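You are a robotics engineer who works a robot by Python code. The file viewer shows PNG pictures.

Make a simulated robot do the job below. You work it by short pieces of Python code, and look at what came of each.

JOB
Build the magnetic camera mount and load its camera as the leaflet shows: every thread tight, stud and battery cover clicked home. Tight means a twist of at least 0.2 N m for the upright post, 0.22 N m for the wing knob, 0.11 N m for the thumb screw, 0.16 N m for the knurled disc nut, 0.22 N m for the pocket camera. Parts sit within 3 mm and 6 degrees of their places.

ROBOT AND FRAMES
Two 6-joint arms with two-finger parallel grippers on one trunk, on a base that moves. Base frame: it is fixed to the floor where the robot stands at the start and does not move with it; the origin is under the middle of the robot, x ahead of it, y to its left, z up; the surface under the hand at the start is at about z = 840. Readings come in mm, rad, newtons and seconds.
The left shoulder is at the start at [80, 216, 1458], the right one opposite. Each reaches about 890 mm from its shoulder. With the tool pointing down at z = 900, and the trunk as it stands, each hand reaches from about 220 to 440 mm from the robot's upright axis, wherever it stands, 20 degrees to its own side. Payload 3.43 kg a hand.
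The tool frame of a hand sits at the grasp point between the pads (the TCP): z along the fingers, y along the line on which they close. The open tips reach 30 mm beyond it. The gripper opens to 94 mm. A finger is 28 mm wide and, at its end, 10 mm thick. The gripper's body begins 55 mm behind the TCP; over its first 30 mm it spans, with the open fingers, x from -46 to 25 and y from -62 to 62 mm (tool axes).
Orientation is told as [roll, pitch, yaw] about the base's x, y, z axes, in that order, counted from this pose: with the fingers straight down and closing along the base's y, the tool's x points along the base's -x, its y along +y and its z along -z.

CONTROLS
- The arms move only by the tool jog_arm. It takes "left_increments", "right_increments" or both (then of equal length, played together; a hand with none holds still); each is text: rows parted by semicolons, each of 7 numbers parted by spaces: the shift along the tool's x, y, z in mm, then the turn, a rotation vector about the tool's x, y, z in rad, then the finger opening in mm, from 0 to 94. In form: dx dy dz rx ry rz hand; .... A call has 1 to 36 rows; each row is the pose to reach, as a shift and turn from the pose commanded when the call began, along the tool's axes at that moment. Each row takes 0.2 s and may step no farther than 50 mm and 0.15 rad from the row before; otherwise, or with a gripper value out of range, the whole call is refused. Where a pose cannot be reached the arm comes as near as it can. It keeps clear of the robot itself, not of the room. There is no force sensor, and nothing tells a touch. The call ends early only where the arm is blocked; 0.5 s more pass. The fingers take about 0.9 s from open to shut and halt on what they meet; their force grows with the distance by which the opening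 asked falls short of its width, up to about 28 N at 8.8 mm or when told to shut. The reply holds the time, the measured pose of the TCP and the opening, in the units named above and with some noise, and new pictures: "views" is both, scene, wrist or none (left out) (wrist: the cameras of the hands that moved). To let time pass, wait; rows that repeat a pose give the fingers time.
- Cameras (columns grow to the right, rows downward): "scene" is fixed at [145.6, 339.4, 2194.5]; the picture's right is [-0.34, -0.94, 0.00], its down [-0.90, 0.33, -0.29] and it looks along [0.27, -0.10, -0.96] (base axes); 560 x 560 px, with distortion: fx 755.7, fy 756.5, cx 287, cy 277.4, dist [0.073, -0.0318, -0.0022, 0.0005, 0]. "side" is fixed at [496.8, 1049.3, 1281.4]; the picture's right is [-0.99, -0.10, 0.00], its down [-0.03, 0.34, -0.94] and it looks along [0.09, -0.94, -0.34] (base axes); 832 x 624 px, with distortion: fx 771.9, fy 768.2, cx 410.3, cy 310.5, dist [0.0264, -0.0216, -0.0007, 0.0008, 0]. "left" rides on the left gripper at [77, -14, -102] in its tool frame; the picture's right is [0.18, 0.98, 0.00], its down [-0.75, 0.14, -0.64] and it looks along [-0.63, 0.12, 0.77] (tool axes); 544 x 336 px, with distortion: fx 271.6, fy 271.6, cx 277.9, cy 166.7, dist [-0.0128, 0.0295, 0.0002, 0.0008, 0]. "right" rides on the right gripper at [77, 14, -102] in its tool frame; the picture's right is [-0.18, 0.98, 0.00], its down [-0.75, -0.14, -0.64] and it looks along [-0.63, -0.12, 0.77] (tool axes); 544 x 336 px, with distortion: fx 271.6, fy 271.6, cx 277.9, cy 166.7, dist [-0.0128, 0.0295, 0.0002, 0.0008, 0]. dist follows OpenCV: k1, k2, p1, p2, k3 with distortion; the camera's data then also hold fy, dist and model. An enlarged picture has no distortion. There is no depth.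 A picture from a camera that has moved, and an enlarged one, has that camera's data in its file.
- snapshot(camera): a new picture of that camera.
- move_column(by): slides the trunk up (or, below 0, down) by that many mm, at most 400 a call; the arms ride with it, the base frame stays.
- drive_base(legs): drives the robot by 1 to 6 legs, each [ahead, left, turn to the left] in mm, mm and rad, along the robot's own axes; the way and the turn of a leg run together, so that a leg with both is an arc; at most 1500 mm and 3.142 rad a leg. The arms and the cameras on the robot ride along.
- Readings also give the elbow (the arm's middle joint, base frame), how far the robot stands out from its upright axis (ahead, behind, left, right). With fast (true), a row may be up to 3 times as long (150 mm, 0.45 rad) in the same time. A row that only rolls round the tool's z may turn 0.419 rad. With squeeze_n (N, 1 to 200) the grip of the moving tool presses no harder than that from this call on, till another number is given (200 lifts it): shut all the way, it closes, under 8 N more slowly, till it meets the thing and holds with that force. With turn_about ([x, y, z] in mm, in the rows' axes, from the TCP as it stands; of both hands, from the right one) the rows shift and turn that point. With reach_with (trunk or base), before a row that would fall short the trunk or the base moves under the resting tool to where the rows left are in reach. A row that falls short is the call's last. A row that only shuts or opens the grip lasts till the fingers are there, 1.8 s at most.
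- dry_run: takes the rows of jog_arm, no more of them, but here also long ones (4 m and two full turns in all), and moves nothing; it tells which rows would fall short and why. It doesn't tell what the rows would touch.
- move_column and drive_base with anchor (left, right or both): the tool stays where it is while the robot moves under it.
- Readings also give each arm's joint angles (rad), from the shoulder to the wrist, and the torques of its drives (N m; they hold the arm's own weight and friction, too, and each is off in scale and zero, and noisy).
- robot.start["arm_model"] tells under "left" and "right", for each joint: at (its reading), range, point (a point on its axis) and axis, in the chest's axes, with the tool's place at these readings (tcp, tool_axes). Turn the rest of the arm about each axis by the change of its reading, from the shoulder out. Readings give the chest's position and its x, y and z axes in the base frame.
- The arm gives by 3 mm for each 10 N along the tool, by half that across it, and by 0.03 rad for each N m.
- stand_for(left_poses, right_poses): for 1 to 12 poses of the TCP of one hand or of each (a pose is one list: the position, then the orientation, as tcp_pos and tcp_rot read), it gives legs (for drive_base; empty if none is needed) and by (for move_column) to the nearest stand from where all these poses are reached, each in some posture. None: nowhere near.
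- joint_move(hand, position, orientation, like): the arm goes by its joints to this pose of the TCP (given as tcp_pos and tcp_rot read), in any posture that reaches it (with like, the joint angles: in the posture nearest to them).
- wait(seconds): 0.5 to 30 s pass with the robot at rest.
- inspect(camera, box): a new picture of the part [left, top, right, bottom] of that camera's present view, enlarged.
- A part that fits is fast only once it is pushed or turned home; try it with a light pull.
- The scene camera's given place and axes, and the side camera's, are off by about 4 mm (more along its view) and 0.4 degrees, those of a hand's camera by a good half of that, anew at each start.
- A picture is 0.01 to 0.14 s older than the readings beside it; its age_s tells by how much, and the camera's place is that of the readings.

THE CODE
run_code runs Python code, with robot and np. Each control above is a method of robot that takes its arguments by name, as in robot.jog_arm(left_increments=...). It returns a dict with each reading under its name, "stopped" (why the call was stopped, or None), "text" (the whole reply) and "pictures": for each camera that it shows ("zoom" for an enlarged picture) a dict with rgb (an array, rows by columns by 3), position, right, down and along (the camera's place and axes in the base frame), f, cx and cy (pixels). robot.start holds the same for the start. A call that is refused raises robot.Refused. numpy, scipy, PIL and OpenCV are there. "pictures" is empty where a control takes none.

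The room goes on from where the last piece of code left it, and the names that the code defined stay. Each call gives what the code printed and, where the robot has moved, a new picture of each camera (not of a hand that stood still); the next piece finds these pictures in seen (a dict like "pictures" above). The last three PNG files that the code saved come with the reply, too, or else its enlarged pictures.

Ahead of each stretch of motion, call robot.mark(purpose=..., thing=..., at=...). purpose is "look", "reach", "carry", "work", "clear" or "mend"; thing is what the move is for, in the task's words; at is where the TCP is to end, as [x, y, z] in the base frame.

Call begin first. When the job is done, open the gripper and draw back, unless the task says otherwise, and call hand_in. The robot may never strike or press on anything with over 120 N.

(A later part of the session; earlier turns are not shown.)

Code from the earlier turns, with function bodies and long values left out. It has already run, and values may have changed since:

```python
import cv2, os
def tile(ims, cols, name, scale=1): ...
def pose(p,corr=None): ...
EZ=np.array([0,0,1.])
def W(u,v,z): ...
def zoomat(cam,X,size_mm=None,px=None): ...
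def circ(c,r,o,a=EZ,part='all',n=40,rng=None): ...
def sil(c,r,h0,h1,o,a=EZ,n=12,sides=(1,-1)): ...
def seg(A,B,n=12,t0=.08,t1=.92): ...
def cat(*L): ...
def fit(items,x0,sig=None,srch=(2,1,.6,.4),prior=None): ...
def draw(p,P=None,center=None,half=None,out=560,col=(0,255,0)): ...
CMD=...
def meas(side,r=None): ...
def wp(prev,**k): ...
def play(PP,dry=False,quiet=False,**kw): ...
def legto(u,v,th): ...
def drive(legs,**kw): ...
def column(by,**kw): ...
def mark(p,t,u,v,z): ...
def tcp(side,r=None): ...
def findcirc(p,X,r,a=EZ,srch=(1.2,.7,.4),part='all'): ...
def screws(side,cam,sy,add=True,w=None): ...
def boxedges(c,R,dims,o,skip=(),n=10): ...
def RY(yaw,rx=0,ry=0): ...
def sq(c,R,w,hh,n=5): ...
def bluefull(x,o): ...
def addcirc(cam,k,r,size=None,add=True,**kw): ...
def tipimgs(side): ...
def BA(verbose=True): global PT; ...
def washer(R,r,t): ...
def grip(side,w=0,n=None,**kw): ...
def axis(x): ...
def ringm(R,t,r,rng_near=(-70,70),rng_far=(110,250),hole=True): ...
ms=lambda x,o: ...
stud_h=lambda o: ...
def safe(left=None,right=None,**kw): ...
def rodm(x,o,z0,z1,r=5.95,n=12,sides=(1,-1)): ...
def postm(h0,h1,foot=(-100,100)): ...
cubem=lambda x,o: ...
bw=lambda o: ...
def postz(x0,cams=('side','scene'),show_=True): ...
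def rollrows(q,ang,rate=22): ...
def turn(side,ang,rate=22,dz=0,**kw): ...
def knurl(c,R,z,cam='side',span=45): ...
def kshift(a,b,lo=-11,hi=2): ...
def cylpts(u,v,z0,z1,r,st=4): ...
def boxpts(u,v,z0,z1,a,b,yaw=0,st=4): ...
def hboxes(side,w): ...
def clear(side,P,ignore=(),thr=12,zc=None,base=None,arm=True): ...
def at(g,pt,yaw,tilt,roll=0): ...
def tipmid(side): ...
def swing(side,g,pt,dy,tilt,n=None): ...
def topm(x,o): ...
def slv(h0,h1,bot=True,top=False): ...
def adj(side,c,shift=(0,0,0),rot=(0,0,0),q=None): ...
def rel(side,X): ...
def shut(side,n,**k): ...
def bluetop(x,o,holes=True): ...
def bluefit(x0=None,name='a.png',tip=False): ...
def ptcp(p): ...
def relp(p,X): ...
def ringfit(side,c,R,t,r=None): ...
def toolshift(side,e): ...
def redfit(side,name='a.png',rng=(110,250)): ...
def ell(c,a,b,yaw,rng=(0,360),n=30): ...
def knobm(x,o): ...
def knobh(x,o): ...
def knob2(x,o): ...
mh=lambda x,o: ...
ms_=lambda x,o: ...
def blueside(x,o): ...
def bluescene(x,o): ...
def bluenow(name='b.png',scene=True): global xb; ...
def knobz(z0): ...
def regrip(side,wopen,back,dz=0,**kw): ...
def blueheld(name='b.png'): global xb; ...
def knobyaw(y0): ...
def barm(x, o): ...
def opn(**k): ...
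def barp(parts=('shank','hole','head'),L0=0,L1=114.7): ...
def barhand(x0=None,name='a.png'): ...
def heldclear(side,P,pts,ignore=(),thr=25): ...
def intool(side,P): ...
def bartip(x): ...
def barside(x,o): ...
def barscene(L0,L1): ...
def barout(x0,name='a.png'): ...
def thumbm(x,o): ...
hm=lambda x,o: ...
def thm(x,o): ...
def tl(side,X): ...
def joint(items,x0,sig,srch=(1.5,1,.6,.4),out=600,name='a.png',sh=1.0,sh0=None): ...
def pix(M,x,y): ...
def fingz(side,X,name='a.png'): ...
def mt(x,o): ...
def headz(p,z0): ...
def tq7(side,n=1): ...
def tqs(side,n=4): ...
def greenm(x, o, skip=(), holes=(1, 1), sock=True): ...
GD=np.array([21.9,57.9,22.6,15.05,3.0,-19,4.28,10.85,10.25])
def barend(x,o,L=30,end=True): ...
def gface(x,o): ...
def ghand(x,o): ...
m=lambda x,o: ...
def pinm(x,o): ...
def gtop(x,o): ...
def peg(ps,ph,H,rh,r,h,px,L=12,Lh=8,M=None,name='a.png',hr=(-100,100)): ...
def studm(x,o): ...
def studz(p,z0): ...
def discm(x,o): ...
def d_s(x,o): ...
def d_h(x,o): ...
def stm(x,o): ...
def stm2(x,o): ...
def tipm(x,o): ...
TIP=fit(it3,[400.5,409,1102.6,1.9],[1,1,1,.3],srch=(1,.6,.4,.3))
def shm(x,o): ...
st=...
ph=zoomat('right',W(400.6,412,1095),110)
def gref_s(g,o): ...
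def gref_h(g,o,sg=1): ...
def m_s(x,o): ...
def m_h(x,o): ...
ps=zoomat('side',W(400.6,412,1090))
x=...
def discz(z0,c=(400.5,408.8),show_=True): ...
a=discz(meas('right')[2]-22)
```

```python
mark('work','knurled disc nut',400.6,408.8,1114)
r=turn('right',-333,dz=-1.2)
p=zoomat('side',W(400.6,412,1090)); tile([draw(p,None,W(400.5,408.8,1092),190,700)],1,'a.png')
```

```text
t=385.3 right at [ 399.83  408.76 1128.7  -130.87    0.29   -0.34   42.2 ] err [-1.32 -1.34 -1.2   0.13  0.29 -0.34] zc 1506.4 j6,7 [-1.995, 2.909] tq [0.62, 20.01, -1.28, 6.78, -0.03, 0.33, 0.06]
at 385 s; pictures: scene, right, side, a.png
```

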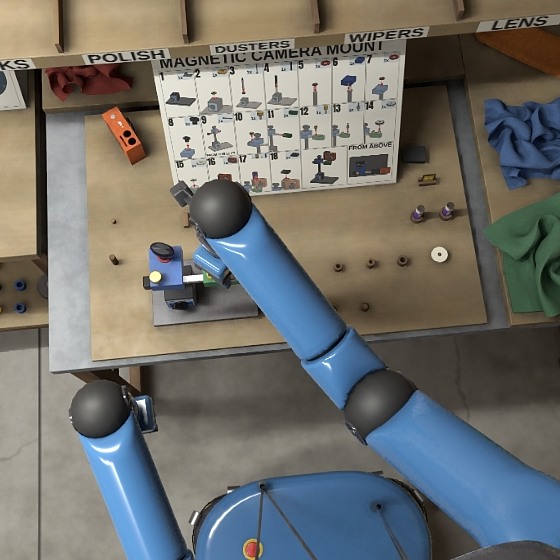

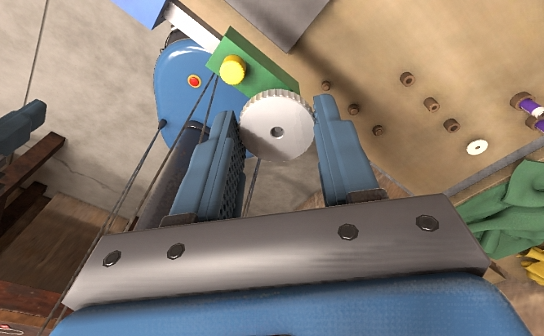

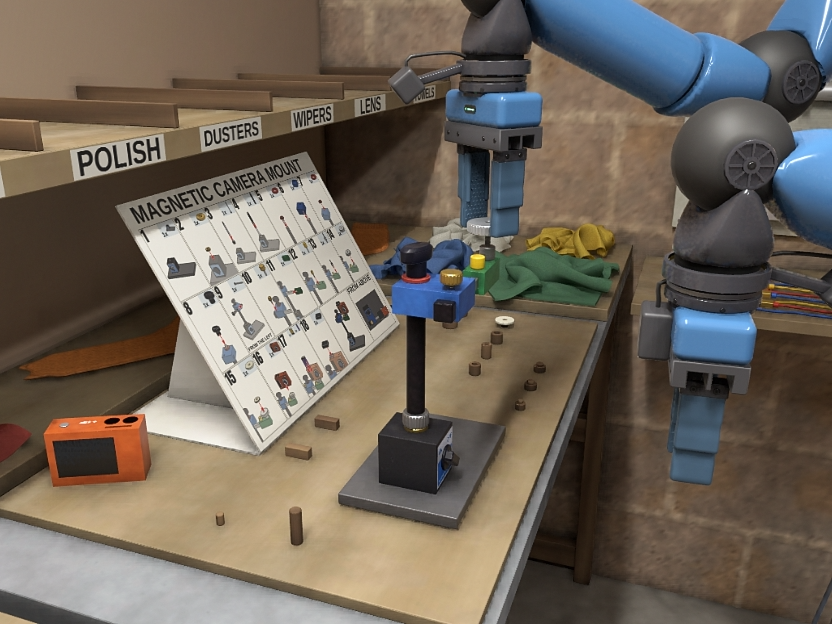

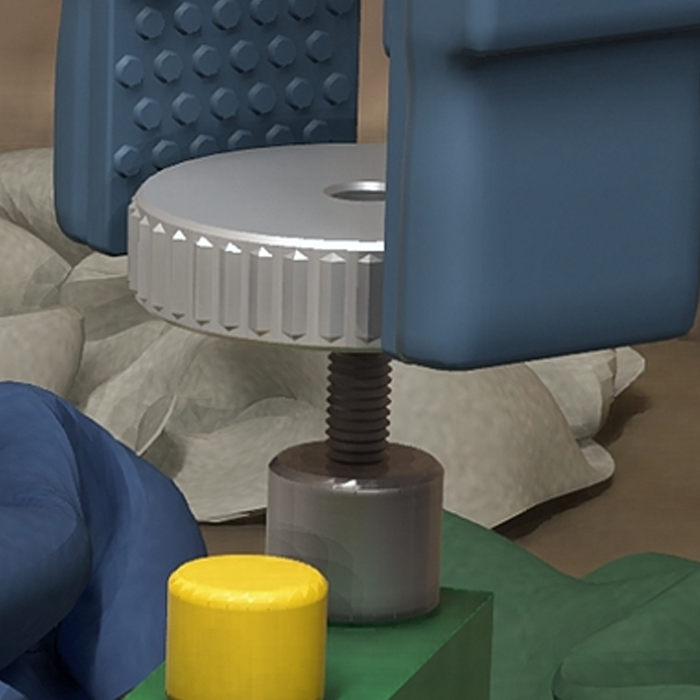

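```python
def discz(z0,c=(400.4,408.8)):
    p=zoomat('side',W(400.6,412,1090))
    m=lambda x,o: cat(circ(W(x[1],c[1],x[0]),20.4,o,n=18,rng=(-170,-5)),circ(W(x[1],c[1],x[0]-9.5),20.8,o,n=10,rng=(-70,-5)),sil(W(x[1],c[1],x[0]),21.45,-7,-2,o,n=5,sides=(-1,)))
    x=fit([(p,m)],[z0,c[0]],[2,1],srch=(2,1,.6,.4)); print('disc top',x,round(fit.rms,2),'CMD z',CMD['right'][2]); return x[0],draw(p,m(x,pose(p)[0])[0],W(*c,1088),190,600)
a=discz(1107.7)
safe(right=[dict(dz=-3,sp=20),dict(t=.2)])
b=discz(meas('right')[2]-21.5); tile([a[1],b[1]],2,'a.png')
```

```text
disc top [1106.82  399.43] 0.14 CMD z 1129.8999999999999
t=386.1 right at [ 400.39  409.   1125.9  -130.75    0.29   -0.34   42.2 ] err [-0.76 -1.1  -1.    0.25  0.29 -0.34] zc 1506.4 j6,7 [-1.988, 2.906] tq [1.19, 19.44, -1.23, 7.23, 0.12, 0.32, 0.01]
disc top [1104.39  399.83] 0.13 CMD z 1126.8999999999999
at 386 s; pictures: scene, side, a.png
```

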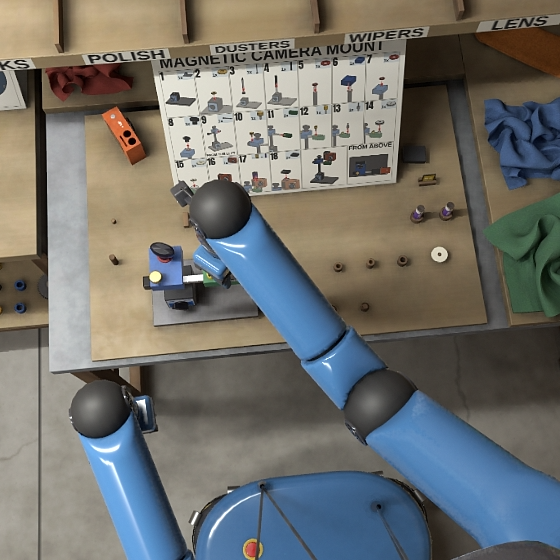

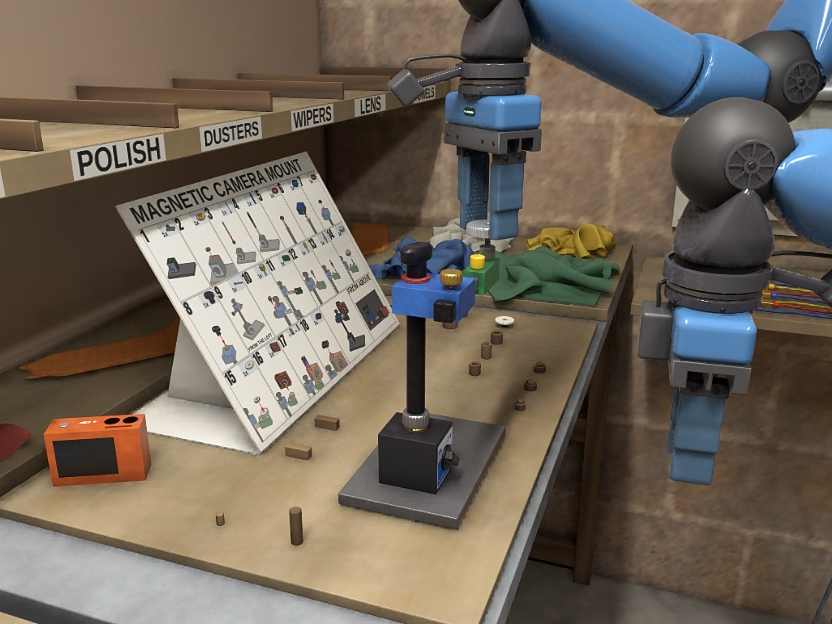

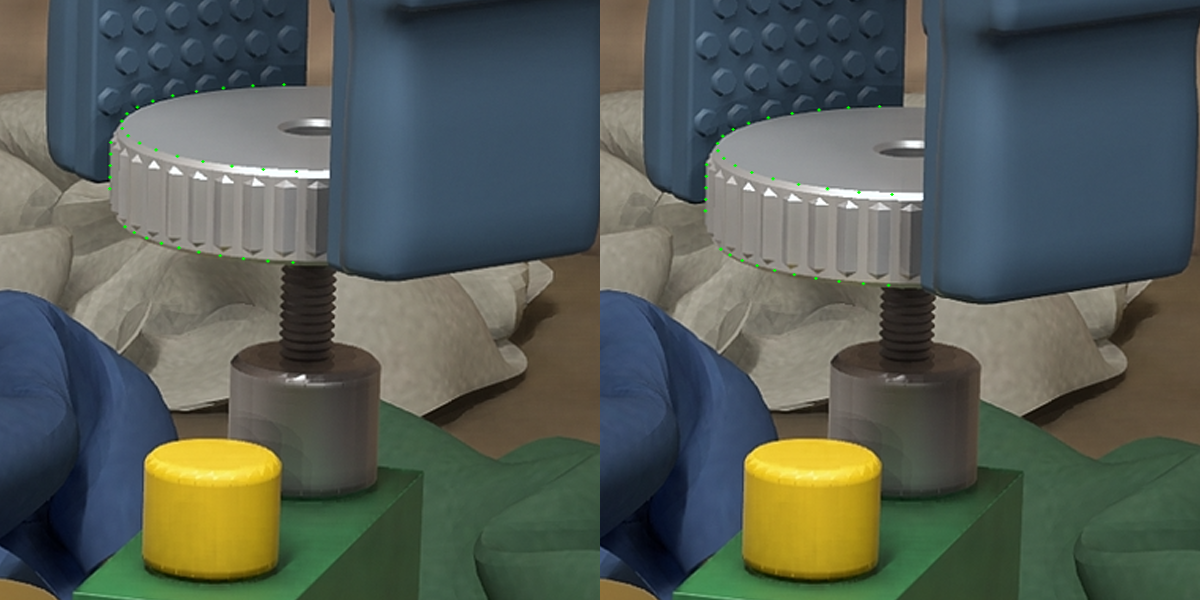

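```python
q=wp(CMD['right'],du=.3,dv=.1); P=rollrows(CMD['right'],333); q=P[-1]; P+=[wp(q,dz=-d,du=.2) for d in(3,6,8.5,10.5,11,11)]
play({'right':np.array(P)})
def discz2(z0,c=(400.4,408.8)):
    p=zoomat('side',W(400.6,412,1090))
    m=lambda x,o: cat(circ(W(x[1],c[1],x[0]),20.4,o,n=8,rng=(-140,-100)),circ(W(x[1],c[1],x[0]-9.5),20.8,o,n=8,rng=(-75,-55)),sil(W(x[1],c[1],x[0]),21.45,-7,-2,o,n=5))
    x=fit([(p,m)],[z0,c[0]],[2,1],srch=(2,1,.6,.4)); print('disc top',x,round(fit.rms,2),'CMD z',CMD['right'][2]); return x[0],draw(p,m(x,pose(p)[0])[0],W(*c,1088),190,600)
b=discz2(meas('right')[2]-21.5); tile([b[1]],1,'a.png')
```

```text
t=390.8 right at [ 398.95  409.36 1119.3   201.98   -0.29   -0.34   42.2 ] err [-2.4  -0.74  3.4  -0.02 -0.29 -0.34] zc 1505.5 j6,7 [-1.96, -2.902] tq [0.76, 15.9, -1.21, 5.44, 0.11, 0.6, 0.07]
disc top [1096.56  399.54] 0.11 CMD z 1115.8999999999999
at 391 s; pictures: scene, right, side, a.png
```

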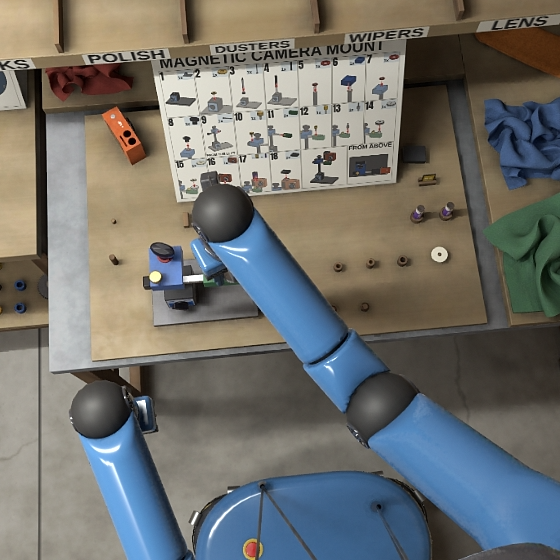

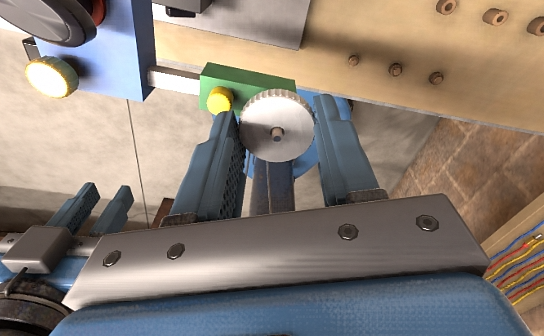

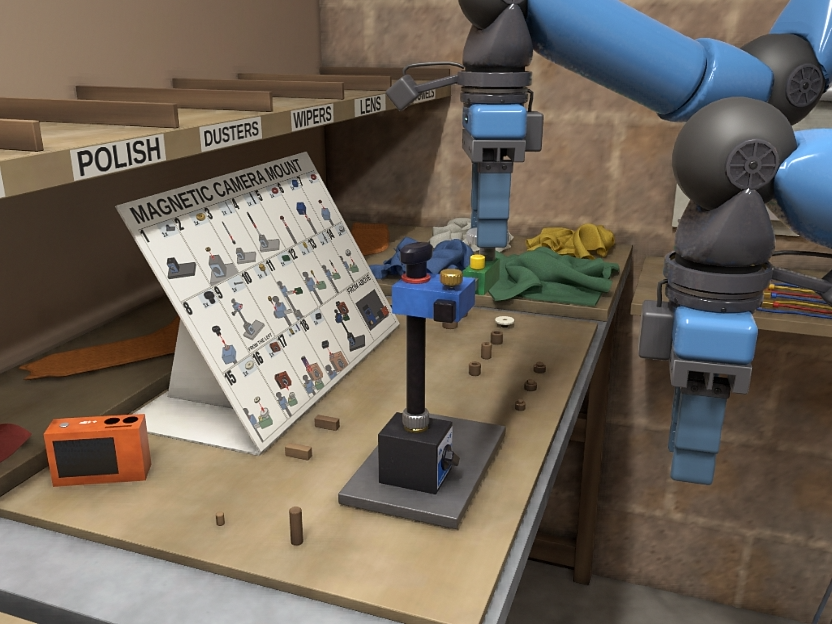

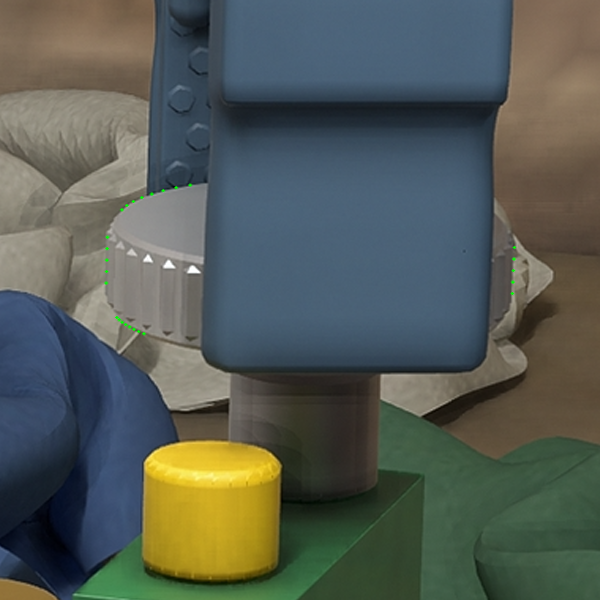

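```python
r=turn('right',-335,dz=.5); a=discz(1095.5)
regrip('right',50,335,quiet=True); r=turn('right',-335,dz=-1); b=discz(a[0]-1.1); tile([a[1],b[1]],2,'a.png')
```

```text
t=394.8 right at [ 399.    409.99 1117.7  -132.7     0.23   -0.29   42.2 ] err [-2.35 -0.11  1.3   0.3   0.23 -0.29] zc 1505.3 j6,7 [-1.963, 2.939] tq [0.45, 17.76, -1.28, 6.21, 0.15, 0.4, 0.11]
disc top [1095.59  399.53] 0.13 CMD z 1116.3999999999999
t=405.3 right at [ 399.79  408.54 1114.3  -133.16    0.29   -0.23   42.1 ] err [-1.56 -1.56 -1.1  -0.16  0.29 -0.23] zc 1505.1 j6,7 [-1.958, 2.948] tq [0.53, 20.6, -1.07, 7.97, 0.12, 0.18, 0.08]
disc top [1094.77  399.63] 0.14 CMD z 1115.3999999999999
at 405 s; pictures: scene, right, side, a.png
```

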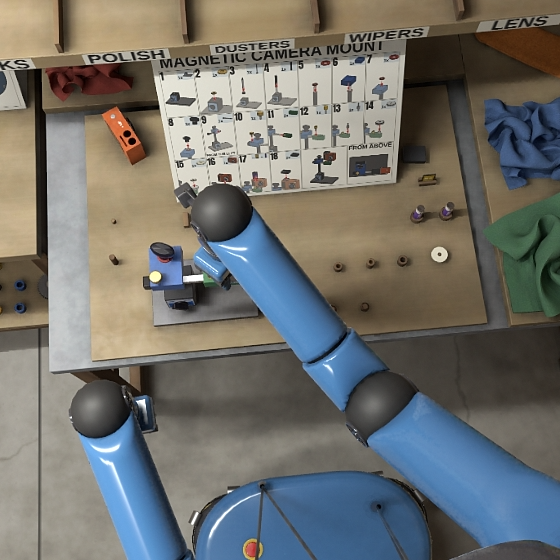

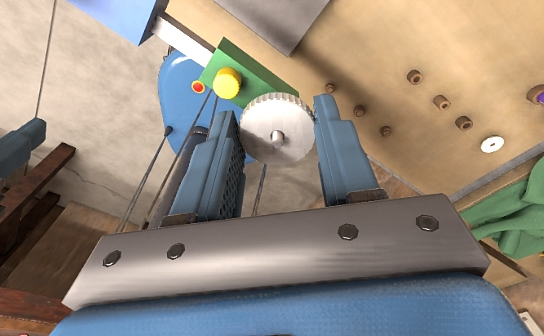

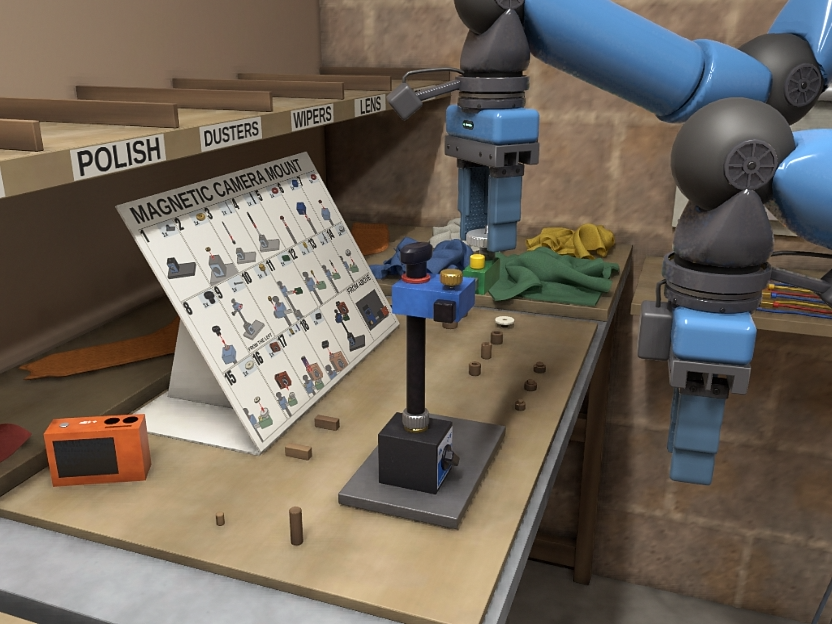

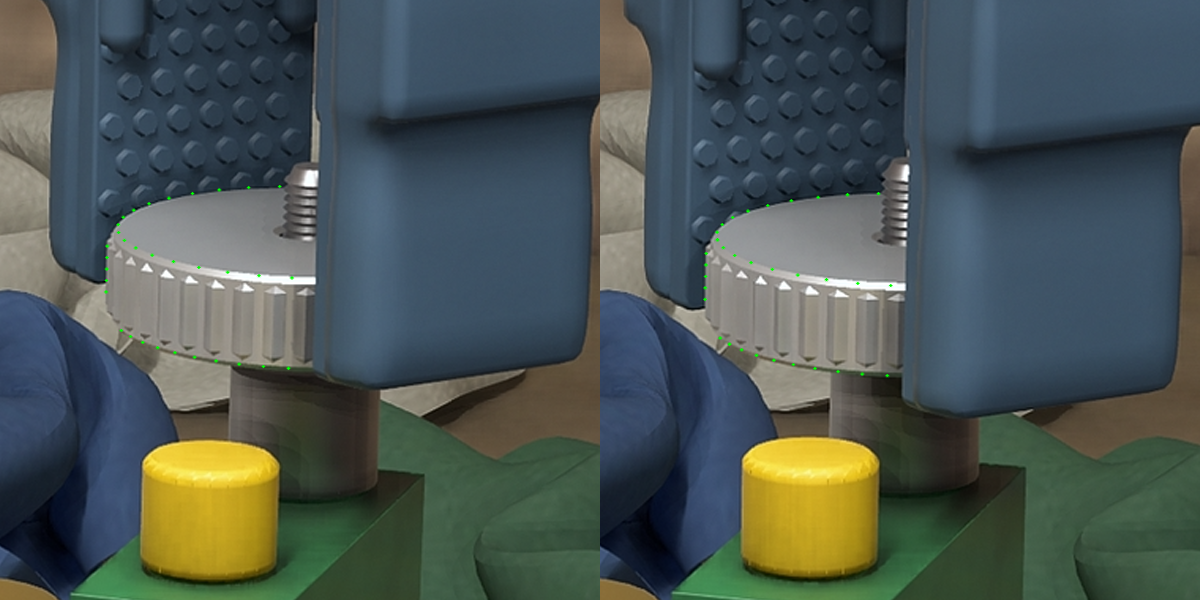

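```python
def gap(z0):
    a=discz(z0); p=zoomat('side',W(400.6,412,1090))
    m=lambda x,o: cat(circ(W(x[1],408.6,x[0]),1.94,o,n=8,rng=(-180,-60)),seg(W(x[1]+2.85,409.5,x[0]-2),W(x[1]+2.85,409.5,x[0]-6),4))
    x=fit([(p,m)],[1102.9,400],[1,1],srch=(1,.6,.4)); print('tip',x,'gap to seat',a[0]-x[0]+10.9); return a[0]-x[0]+10.9,a[1]
g0=gap(1094.8)
regrip('right',50,335,dz=1,quiet=True); r=turn('right',-335,dz=-1.5); g1=gap(1093.2); tile([g0[1],g1[1]],2,'a.png')
```

```text
disc top [1094.81  399.65] 0.13 CMD z 1115.3999999999999
tip [1103.23  399.66] gap to seat 2.478130267226243
t=415.7 right at [ 399.84  407.93 1114.3  -132.93    0.17   -0.29   42.1 ] err [-1.51 -2.17 -0.6   0.07  0.17 -0.29] zc 1506.9 j6,7 [-1.957, 2.946] tq [1.19, 18.62, -1.29, 6.96, 0.18, 0.43, 0.08]
disc top [1093.56  399.15] 0.13 CMD z 1114.8999999999999
tip [1103.06  399.13] gap to seat 1.4002591050890718
at 416 s; pictures: scene, side, a.png
```

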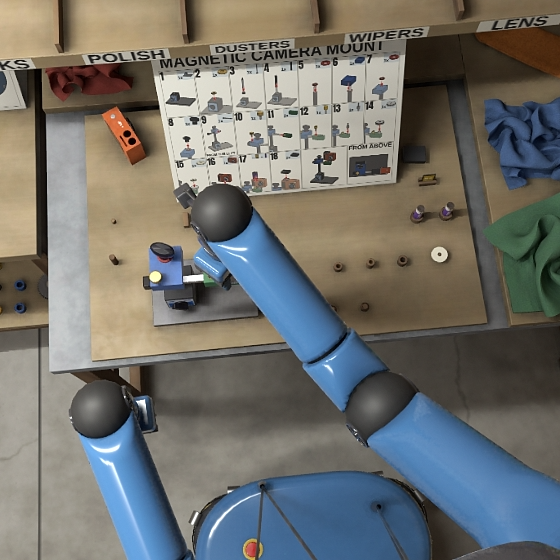

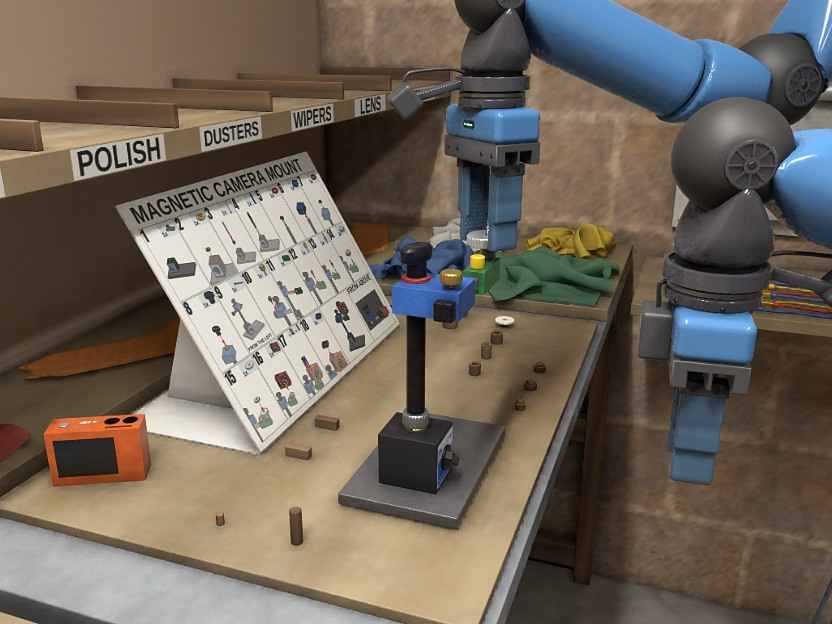

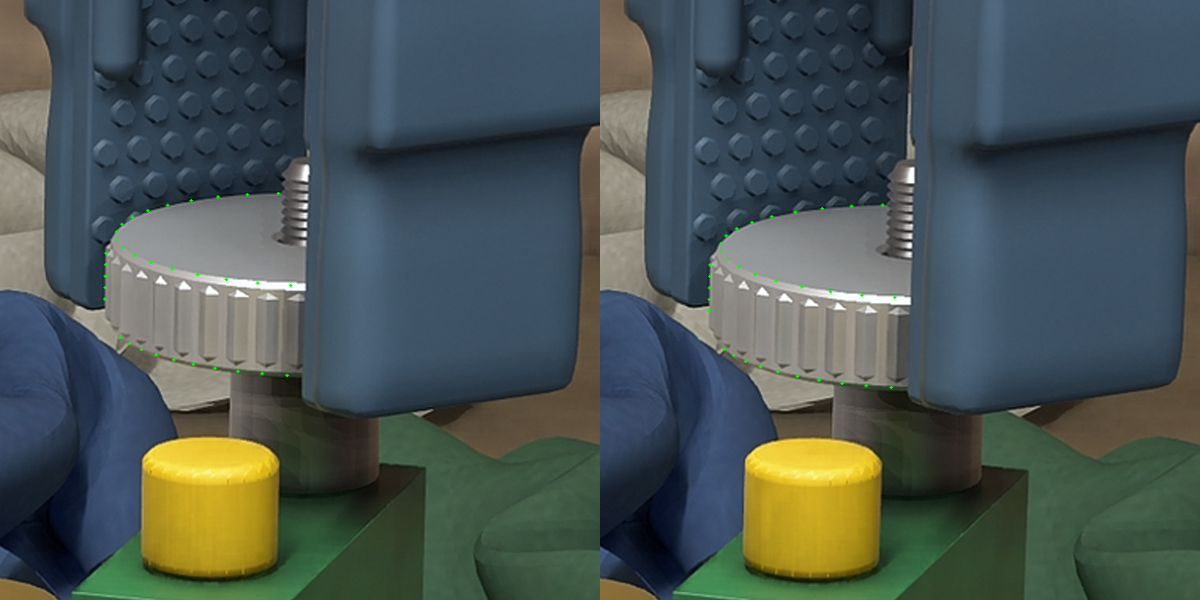

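```python
regrip('right',50,335,dz=1,quiet=True); r=turn('right',-335,dz=-1.6); g2=gap(1092.3); tile([g1[1],g2[1]],2,'a.png')
```

```text
t=425.9 right at [ 399.9   409.29 1114.6  -133.1    -0.17    0.     41.4 ] err [-1.45 -0.81  0.3  -0.1  -0.17  0.  ] zc 1506.9 j6,7 [-1.953, 2.948] tq [0.66, 18.22, -1.3, 6.62, -0.02, 0.18, 0.09]
disc top [1092.24  398.33] 0.14 CMD z 1114.3
tip [1103.06  399.6 ] gap to seat 0.07531702287988118
at 426 s; pictures: scene, side, a.png
```

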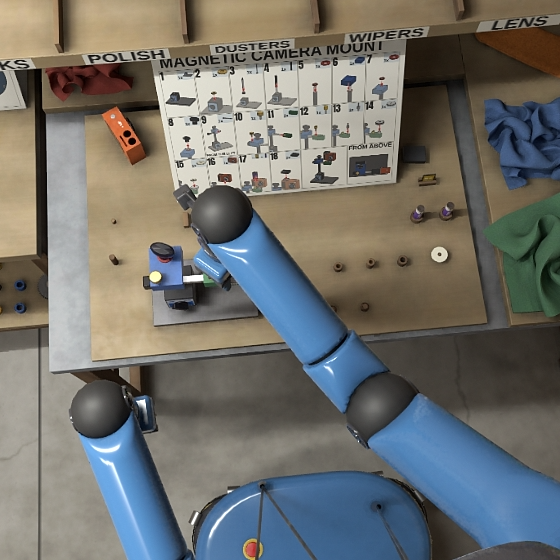

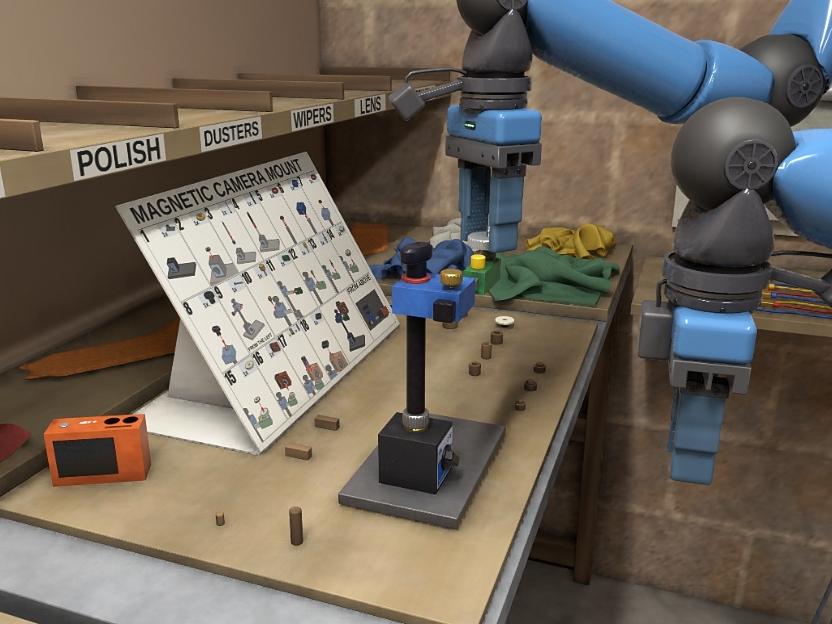

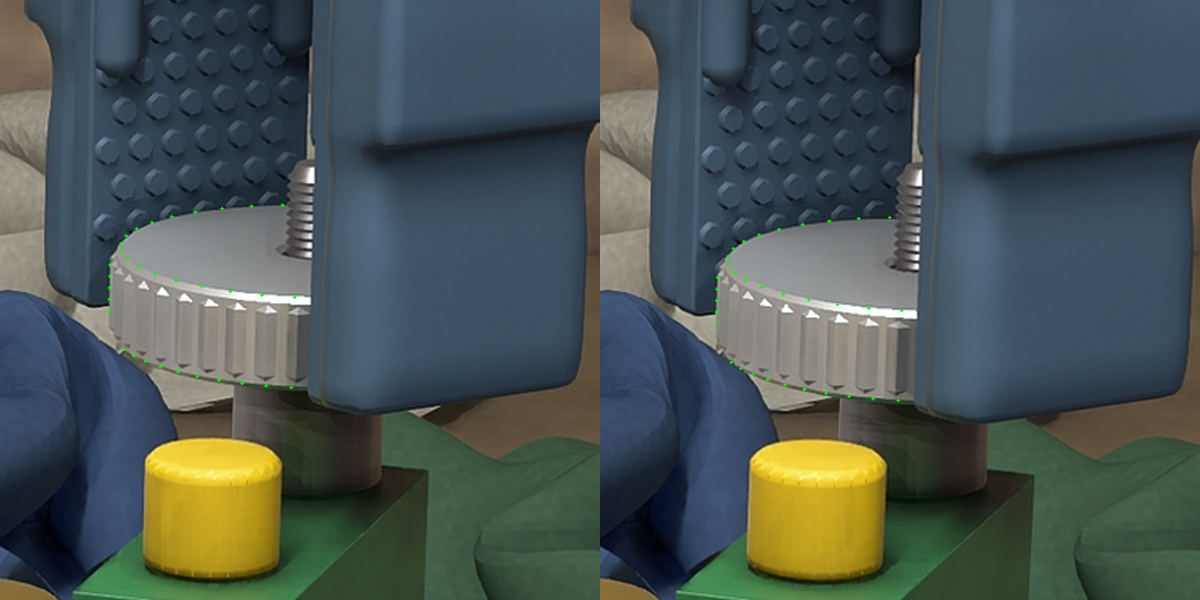

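```python
q=wp(CMD['right'],w=50); P=[q]; q=wp(q,du=.9,dz=.3); P+=[q]+rollrows(q,190); P+=[P[-1],wp(P[-1],w=0)]
play({'right':np.array(P)},quiet=True,squeeze_n=17)
r=turn('right',-115,rate=16,dz=-.6)
pa=zoomat('side',W(400.6,412,1090)); tile([draw(pa,None,W(400,408.8,1088),170,700)],1,'a.png')
```

```text
t=432.5 right at [ 399.25  406.64 1113.6   -57.81   -0.06   -0.29   41.1 ] err [-3.   -3.46 -0.4   0.19 -0.06 -0.29] zc 1505.7 j6,7 [-1.955, 1.63] tq [0.82, 19.77, -1.22, 7.47, 0.03, 0.86, 0.17]
at 433 s; pictures: scene, right, side, a.png
```

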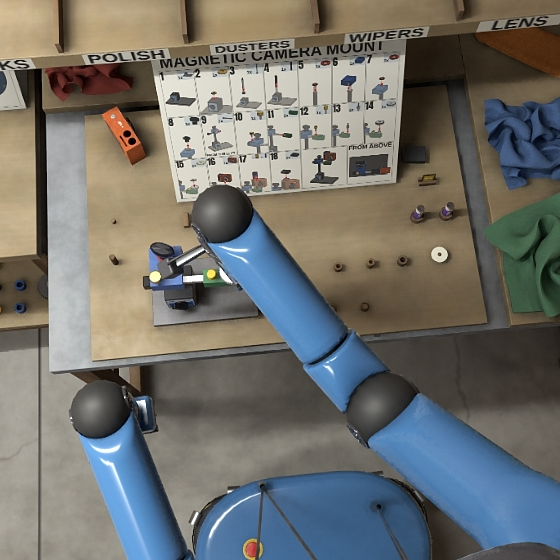

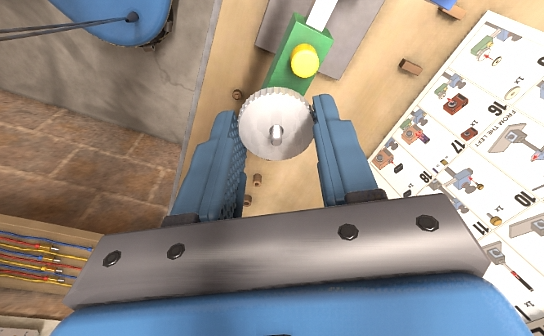

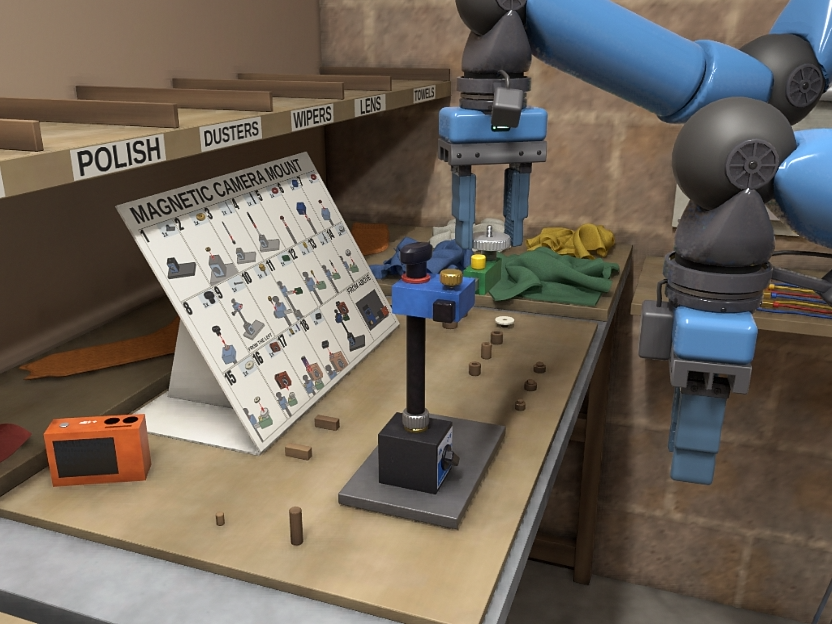

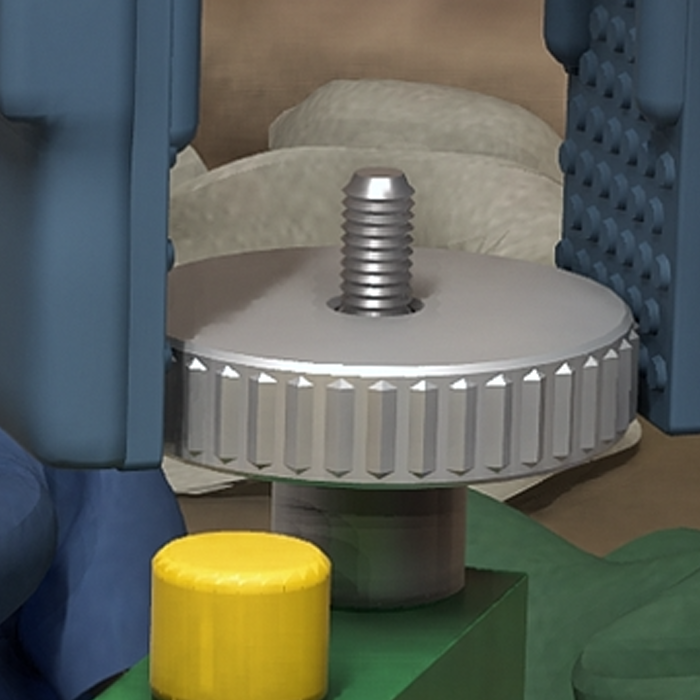

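```python
q=CMD['right']; r=play({'right':np.array([wp(q,dyaw=-4),wp(q,dyaw=-13),wp(q,dyaw=-22.5)])})
pb=zoomat('side',W(400.6,412,1090)); tile([draw(p,None,W(400,408.8,1088),170,700) for p in(pa,pb)],1,'a.png')
```

```text
t=433.7 right at [ 399.58  406.94 1113.5   -80.33   -0.     -0.11   42.1 ] err [-2.67 -3.16 -0.5   0.17 -0.   -0.11] zc 1505.8 j6,7 [-1.953, 2.025] tq [0.5, 19.45, -1.21, 7.36, 0.17, 0.85, 0.13]
at 434 s; pictures: scene, right, side, a.png
```

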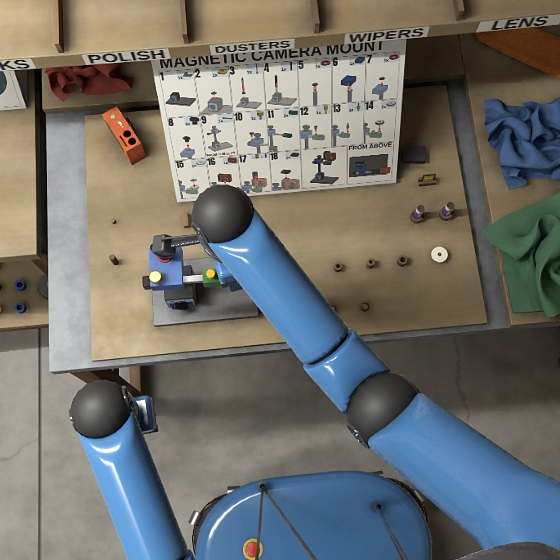

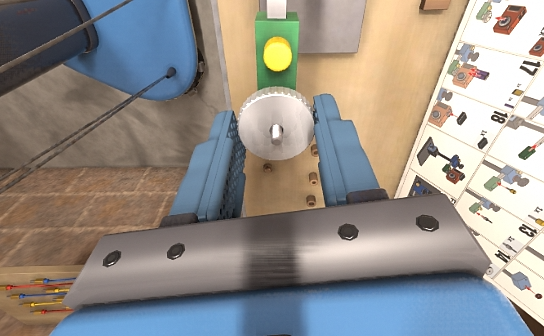

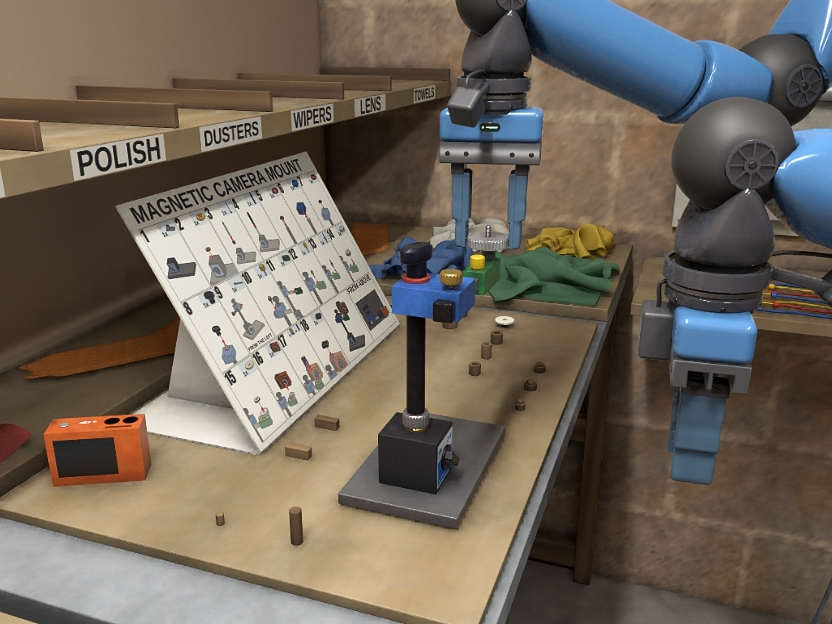

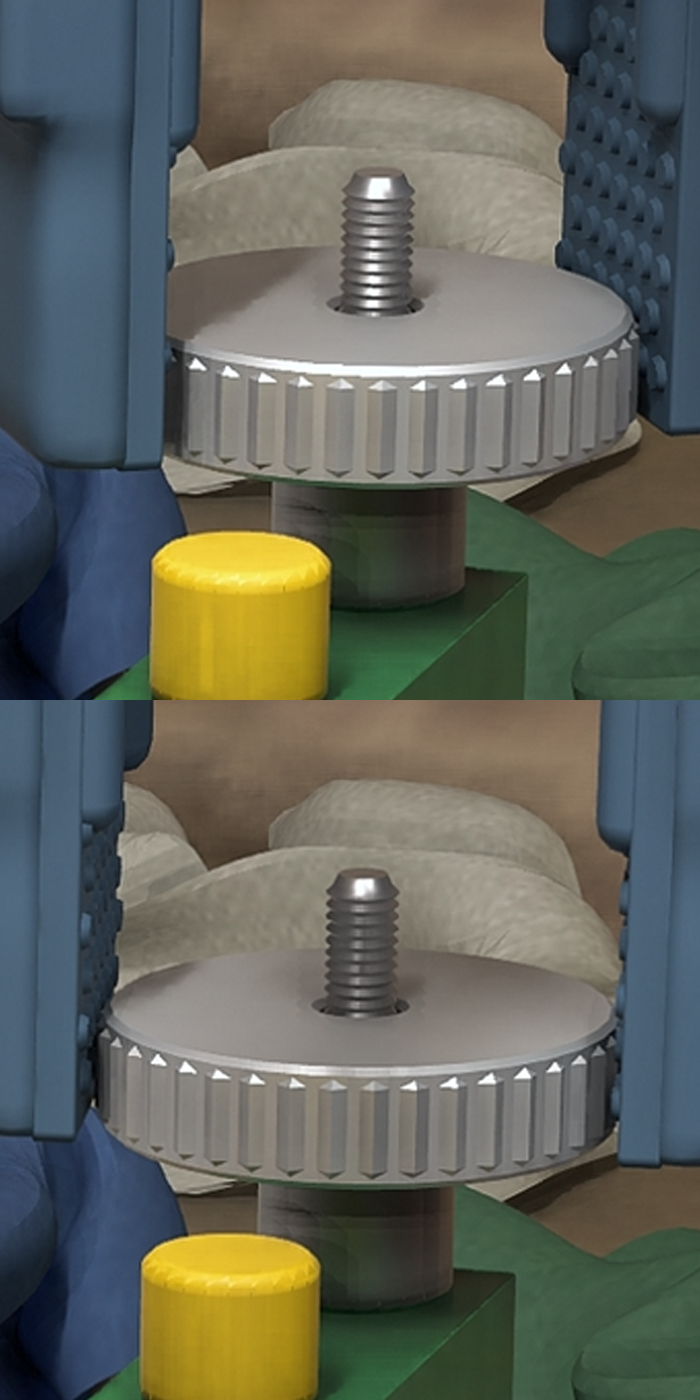

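```python
ha=zoomat('right',W(400,420,1088),55); pa=zoomat('side',W(400.6,412,1090))
q=CMD['right']; r=play({'right':np.array([wp(q,dyaw=-4.3)])})
hb=zoomat('right',W(400,420,1088),55); pb=zoomat('side',W(400.6,412,1090))
tile([draw(p,None,W(400,408.8,1086),150,800)[200:720] for p in(pa,pb)],1,'a.png')
tile([cv2.resize(p['rgb'],None,fx=2,fy=2,interpolation=cv2.INTER_CUBIC) for p in(ha,hb)],1,'b.png')
```

```text
t=434.3 right at [ 400.43  407.67 1113.8   -84.46   -0.     -0.34   42.1 ] err [-1.82 -2.43 -0.2   0.34 -0.   -0.34] zc 1505.8 j6,7 [-1.955, 2.1] tq [0.99, 21.2, -1.21, 7.49, 0.14, 0.94, 0.17]
at 434 s; pictures: scene, right, side, a.png, b.png
```

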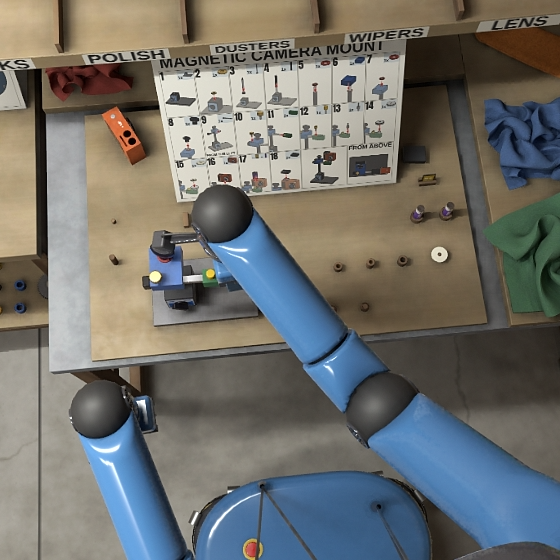

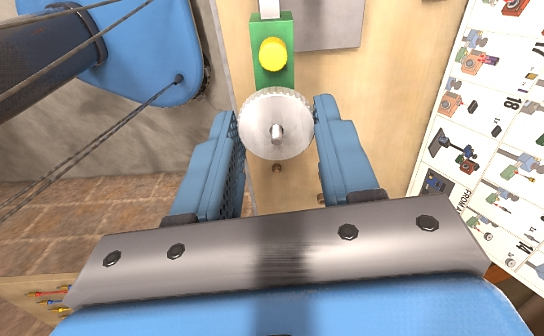

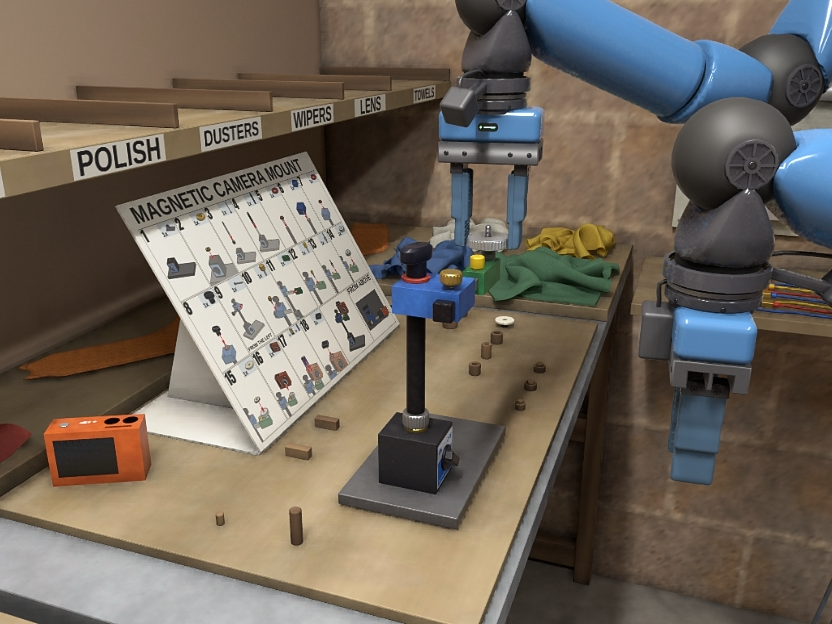

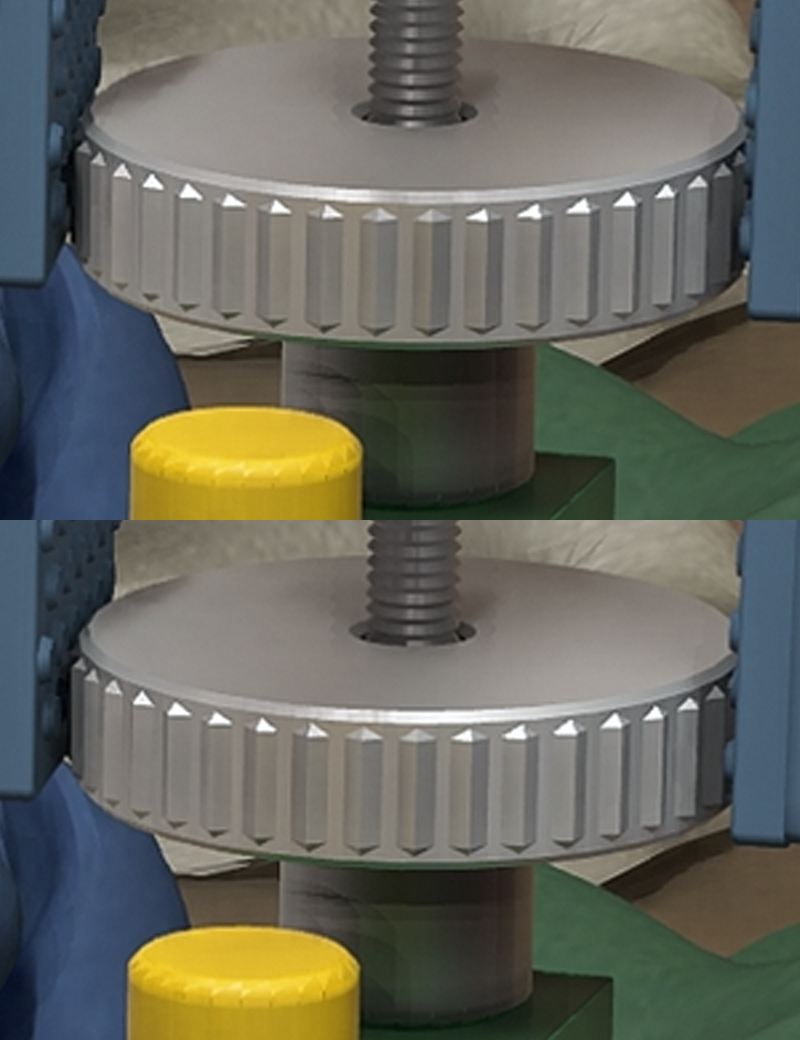

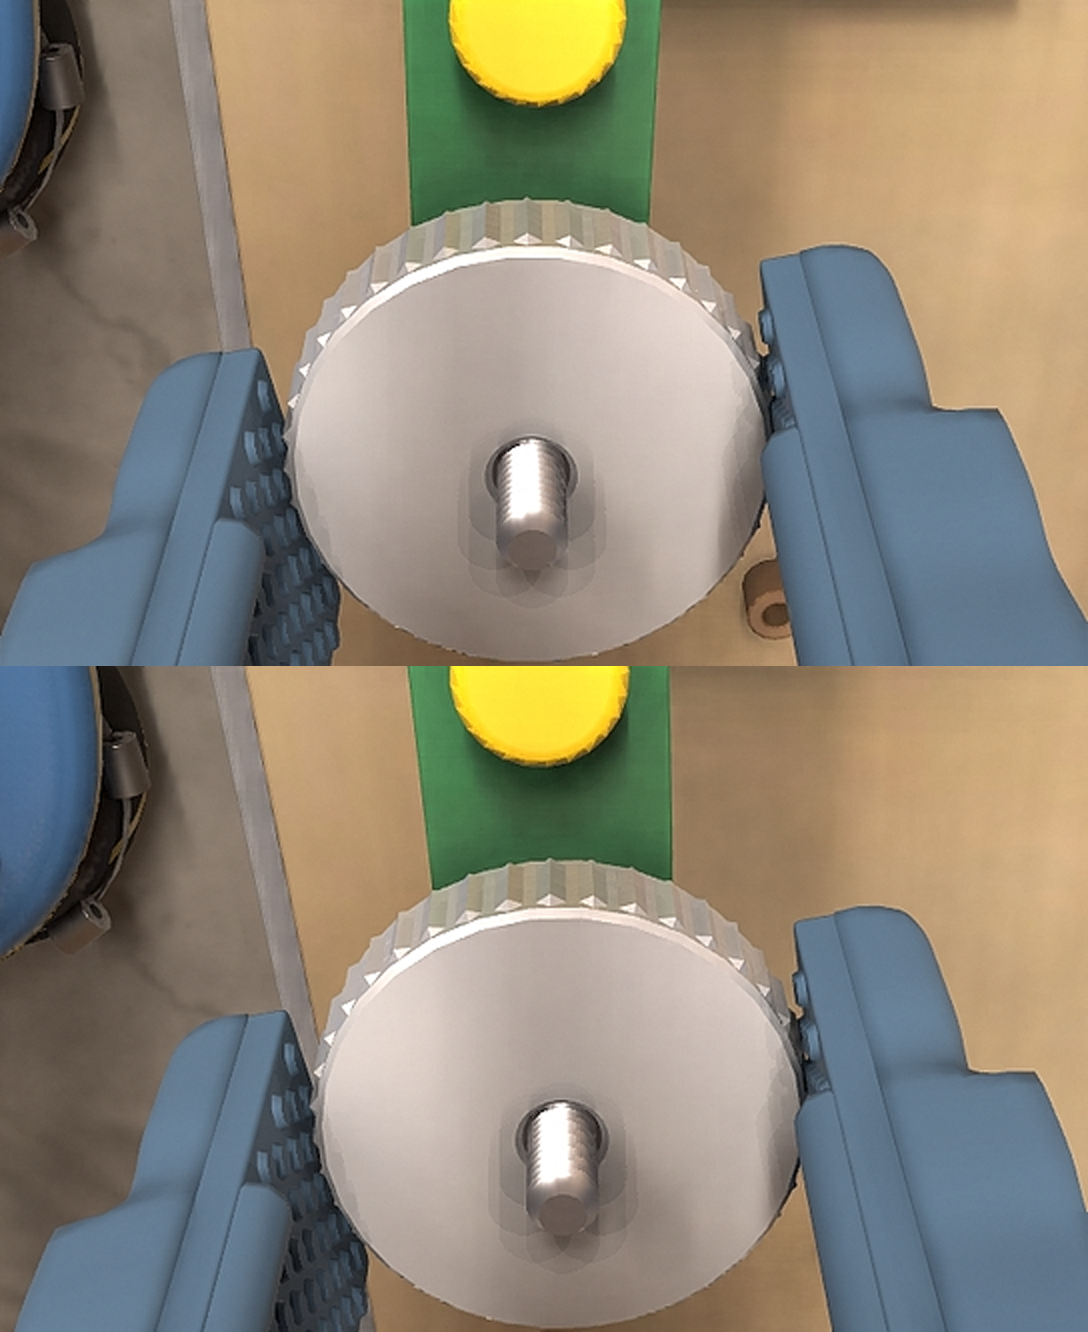

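```python
tqs('right',3)
pc=zoomat('side',W(400.6,412,1090))
tile([draw(p,None,W(400,408.8,1086),150,800)[330:620] for p in(pa,pb,pc)],1,'a.png')
```

```text
j7 torque [0.06, 0.08, 0.09] 0.07666666666666667 yaw err 0.05641410382833101
at 436 s; pictures: scene, side, a.png
```

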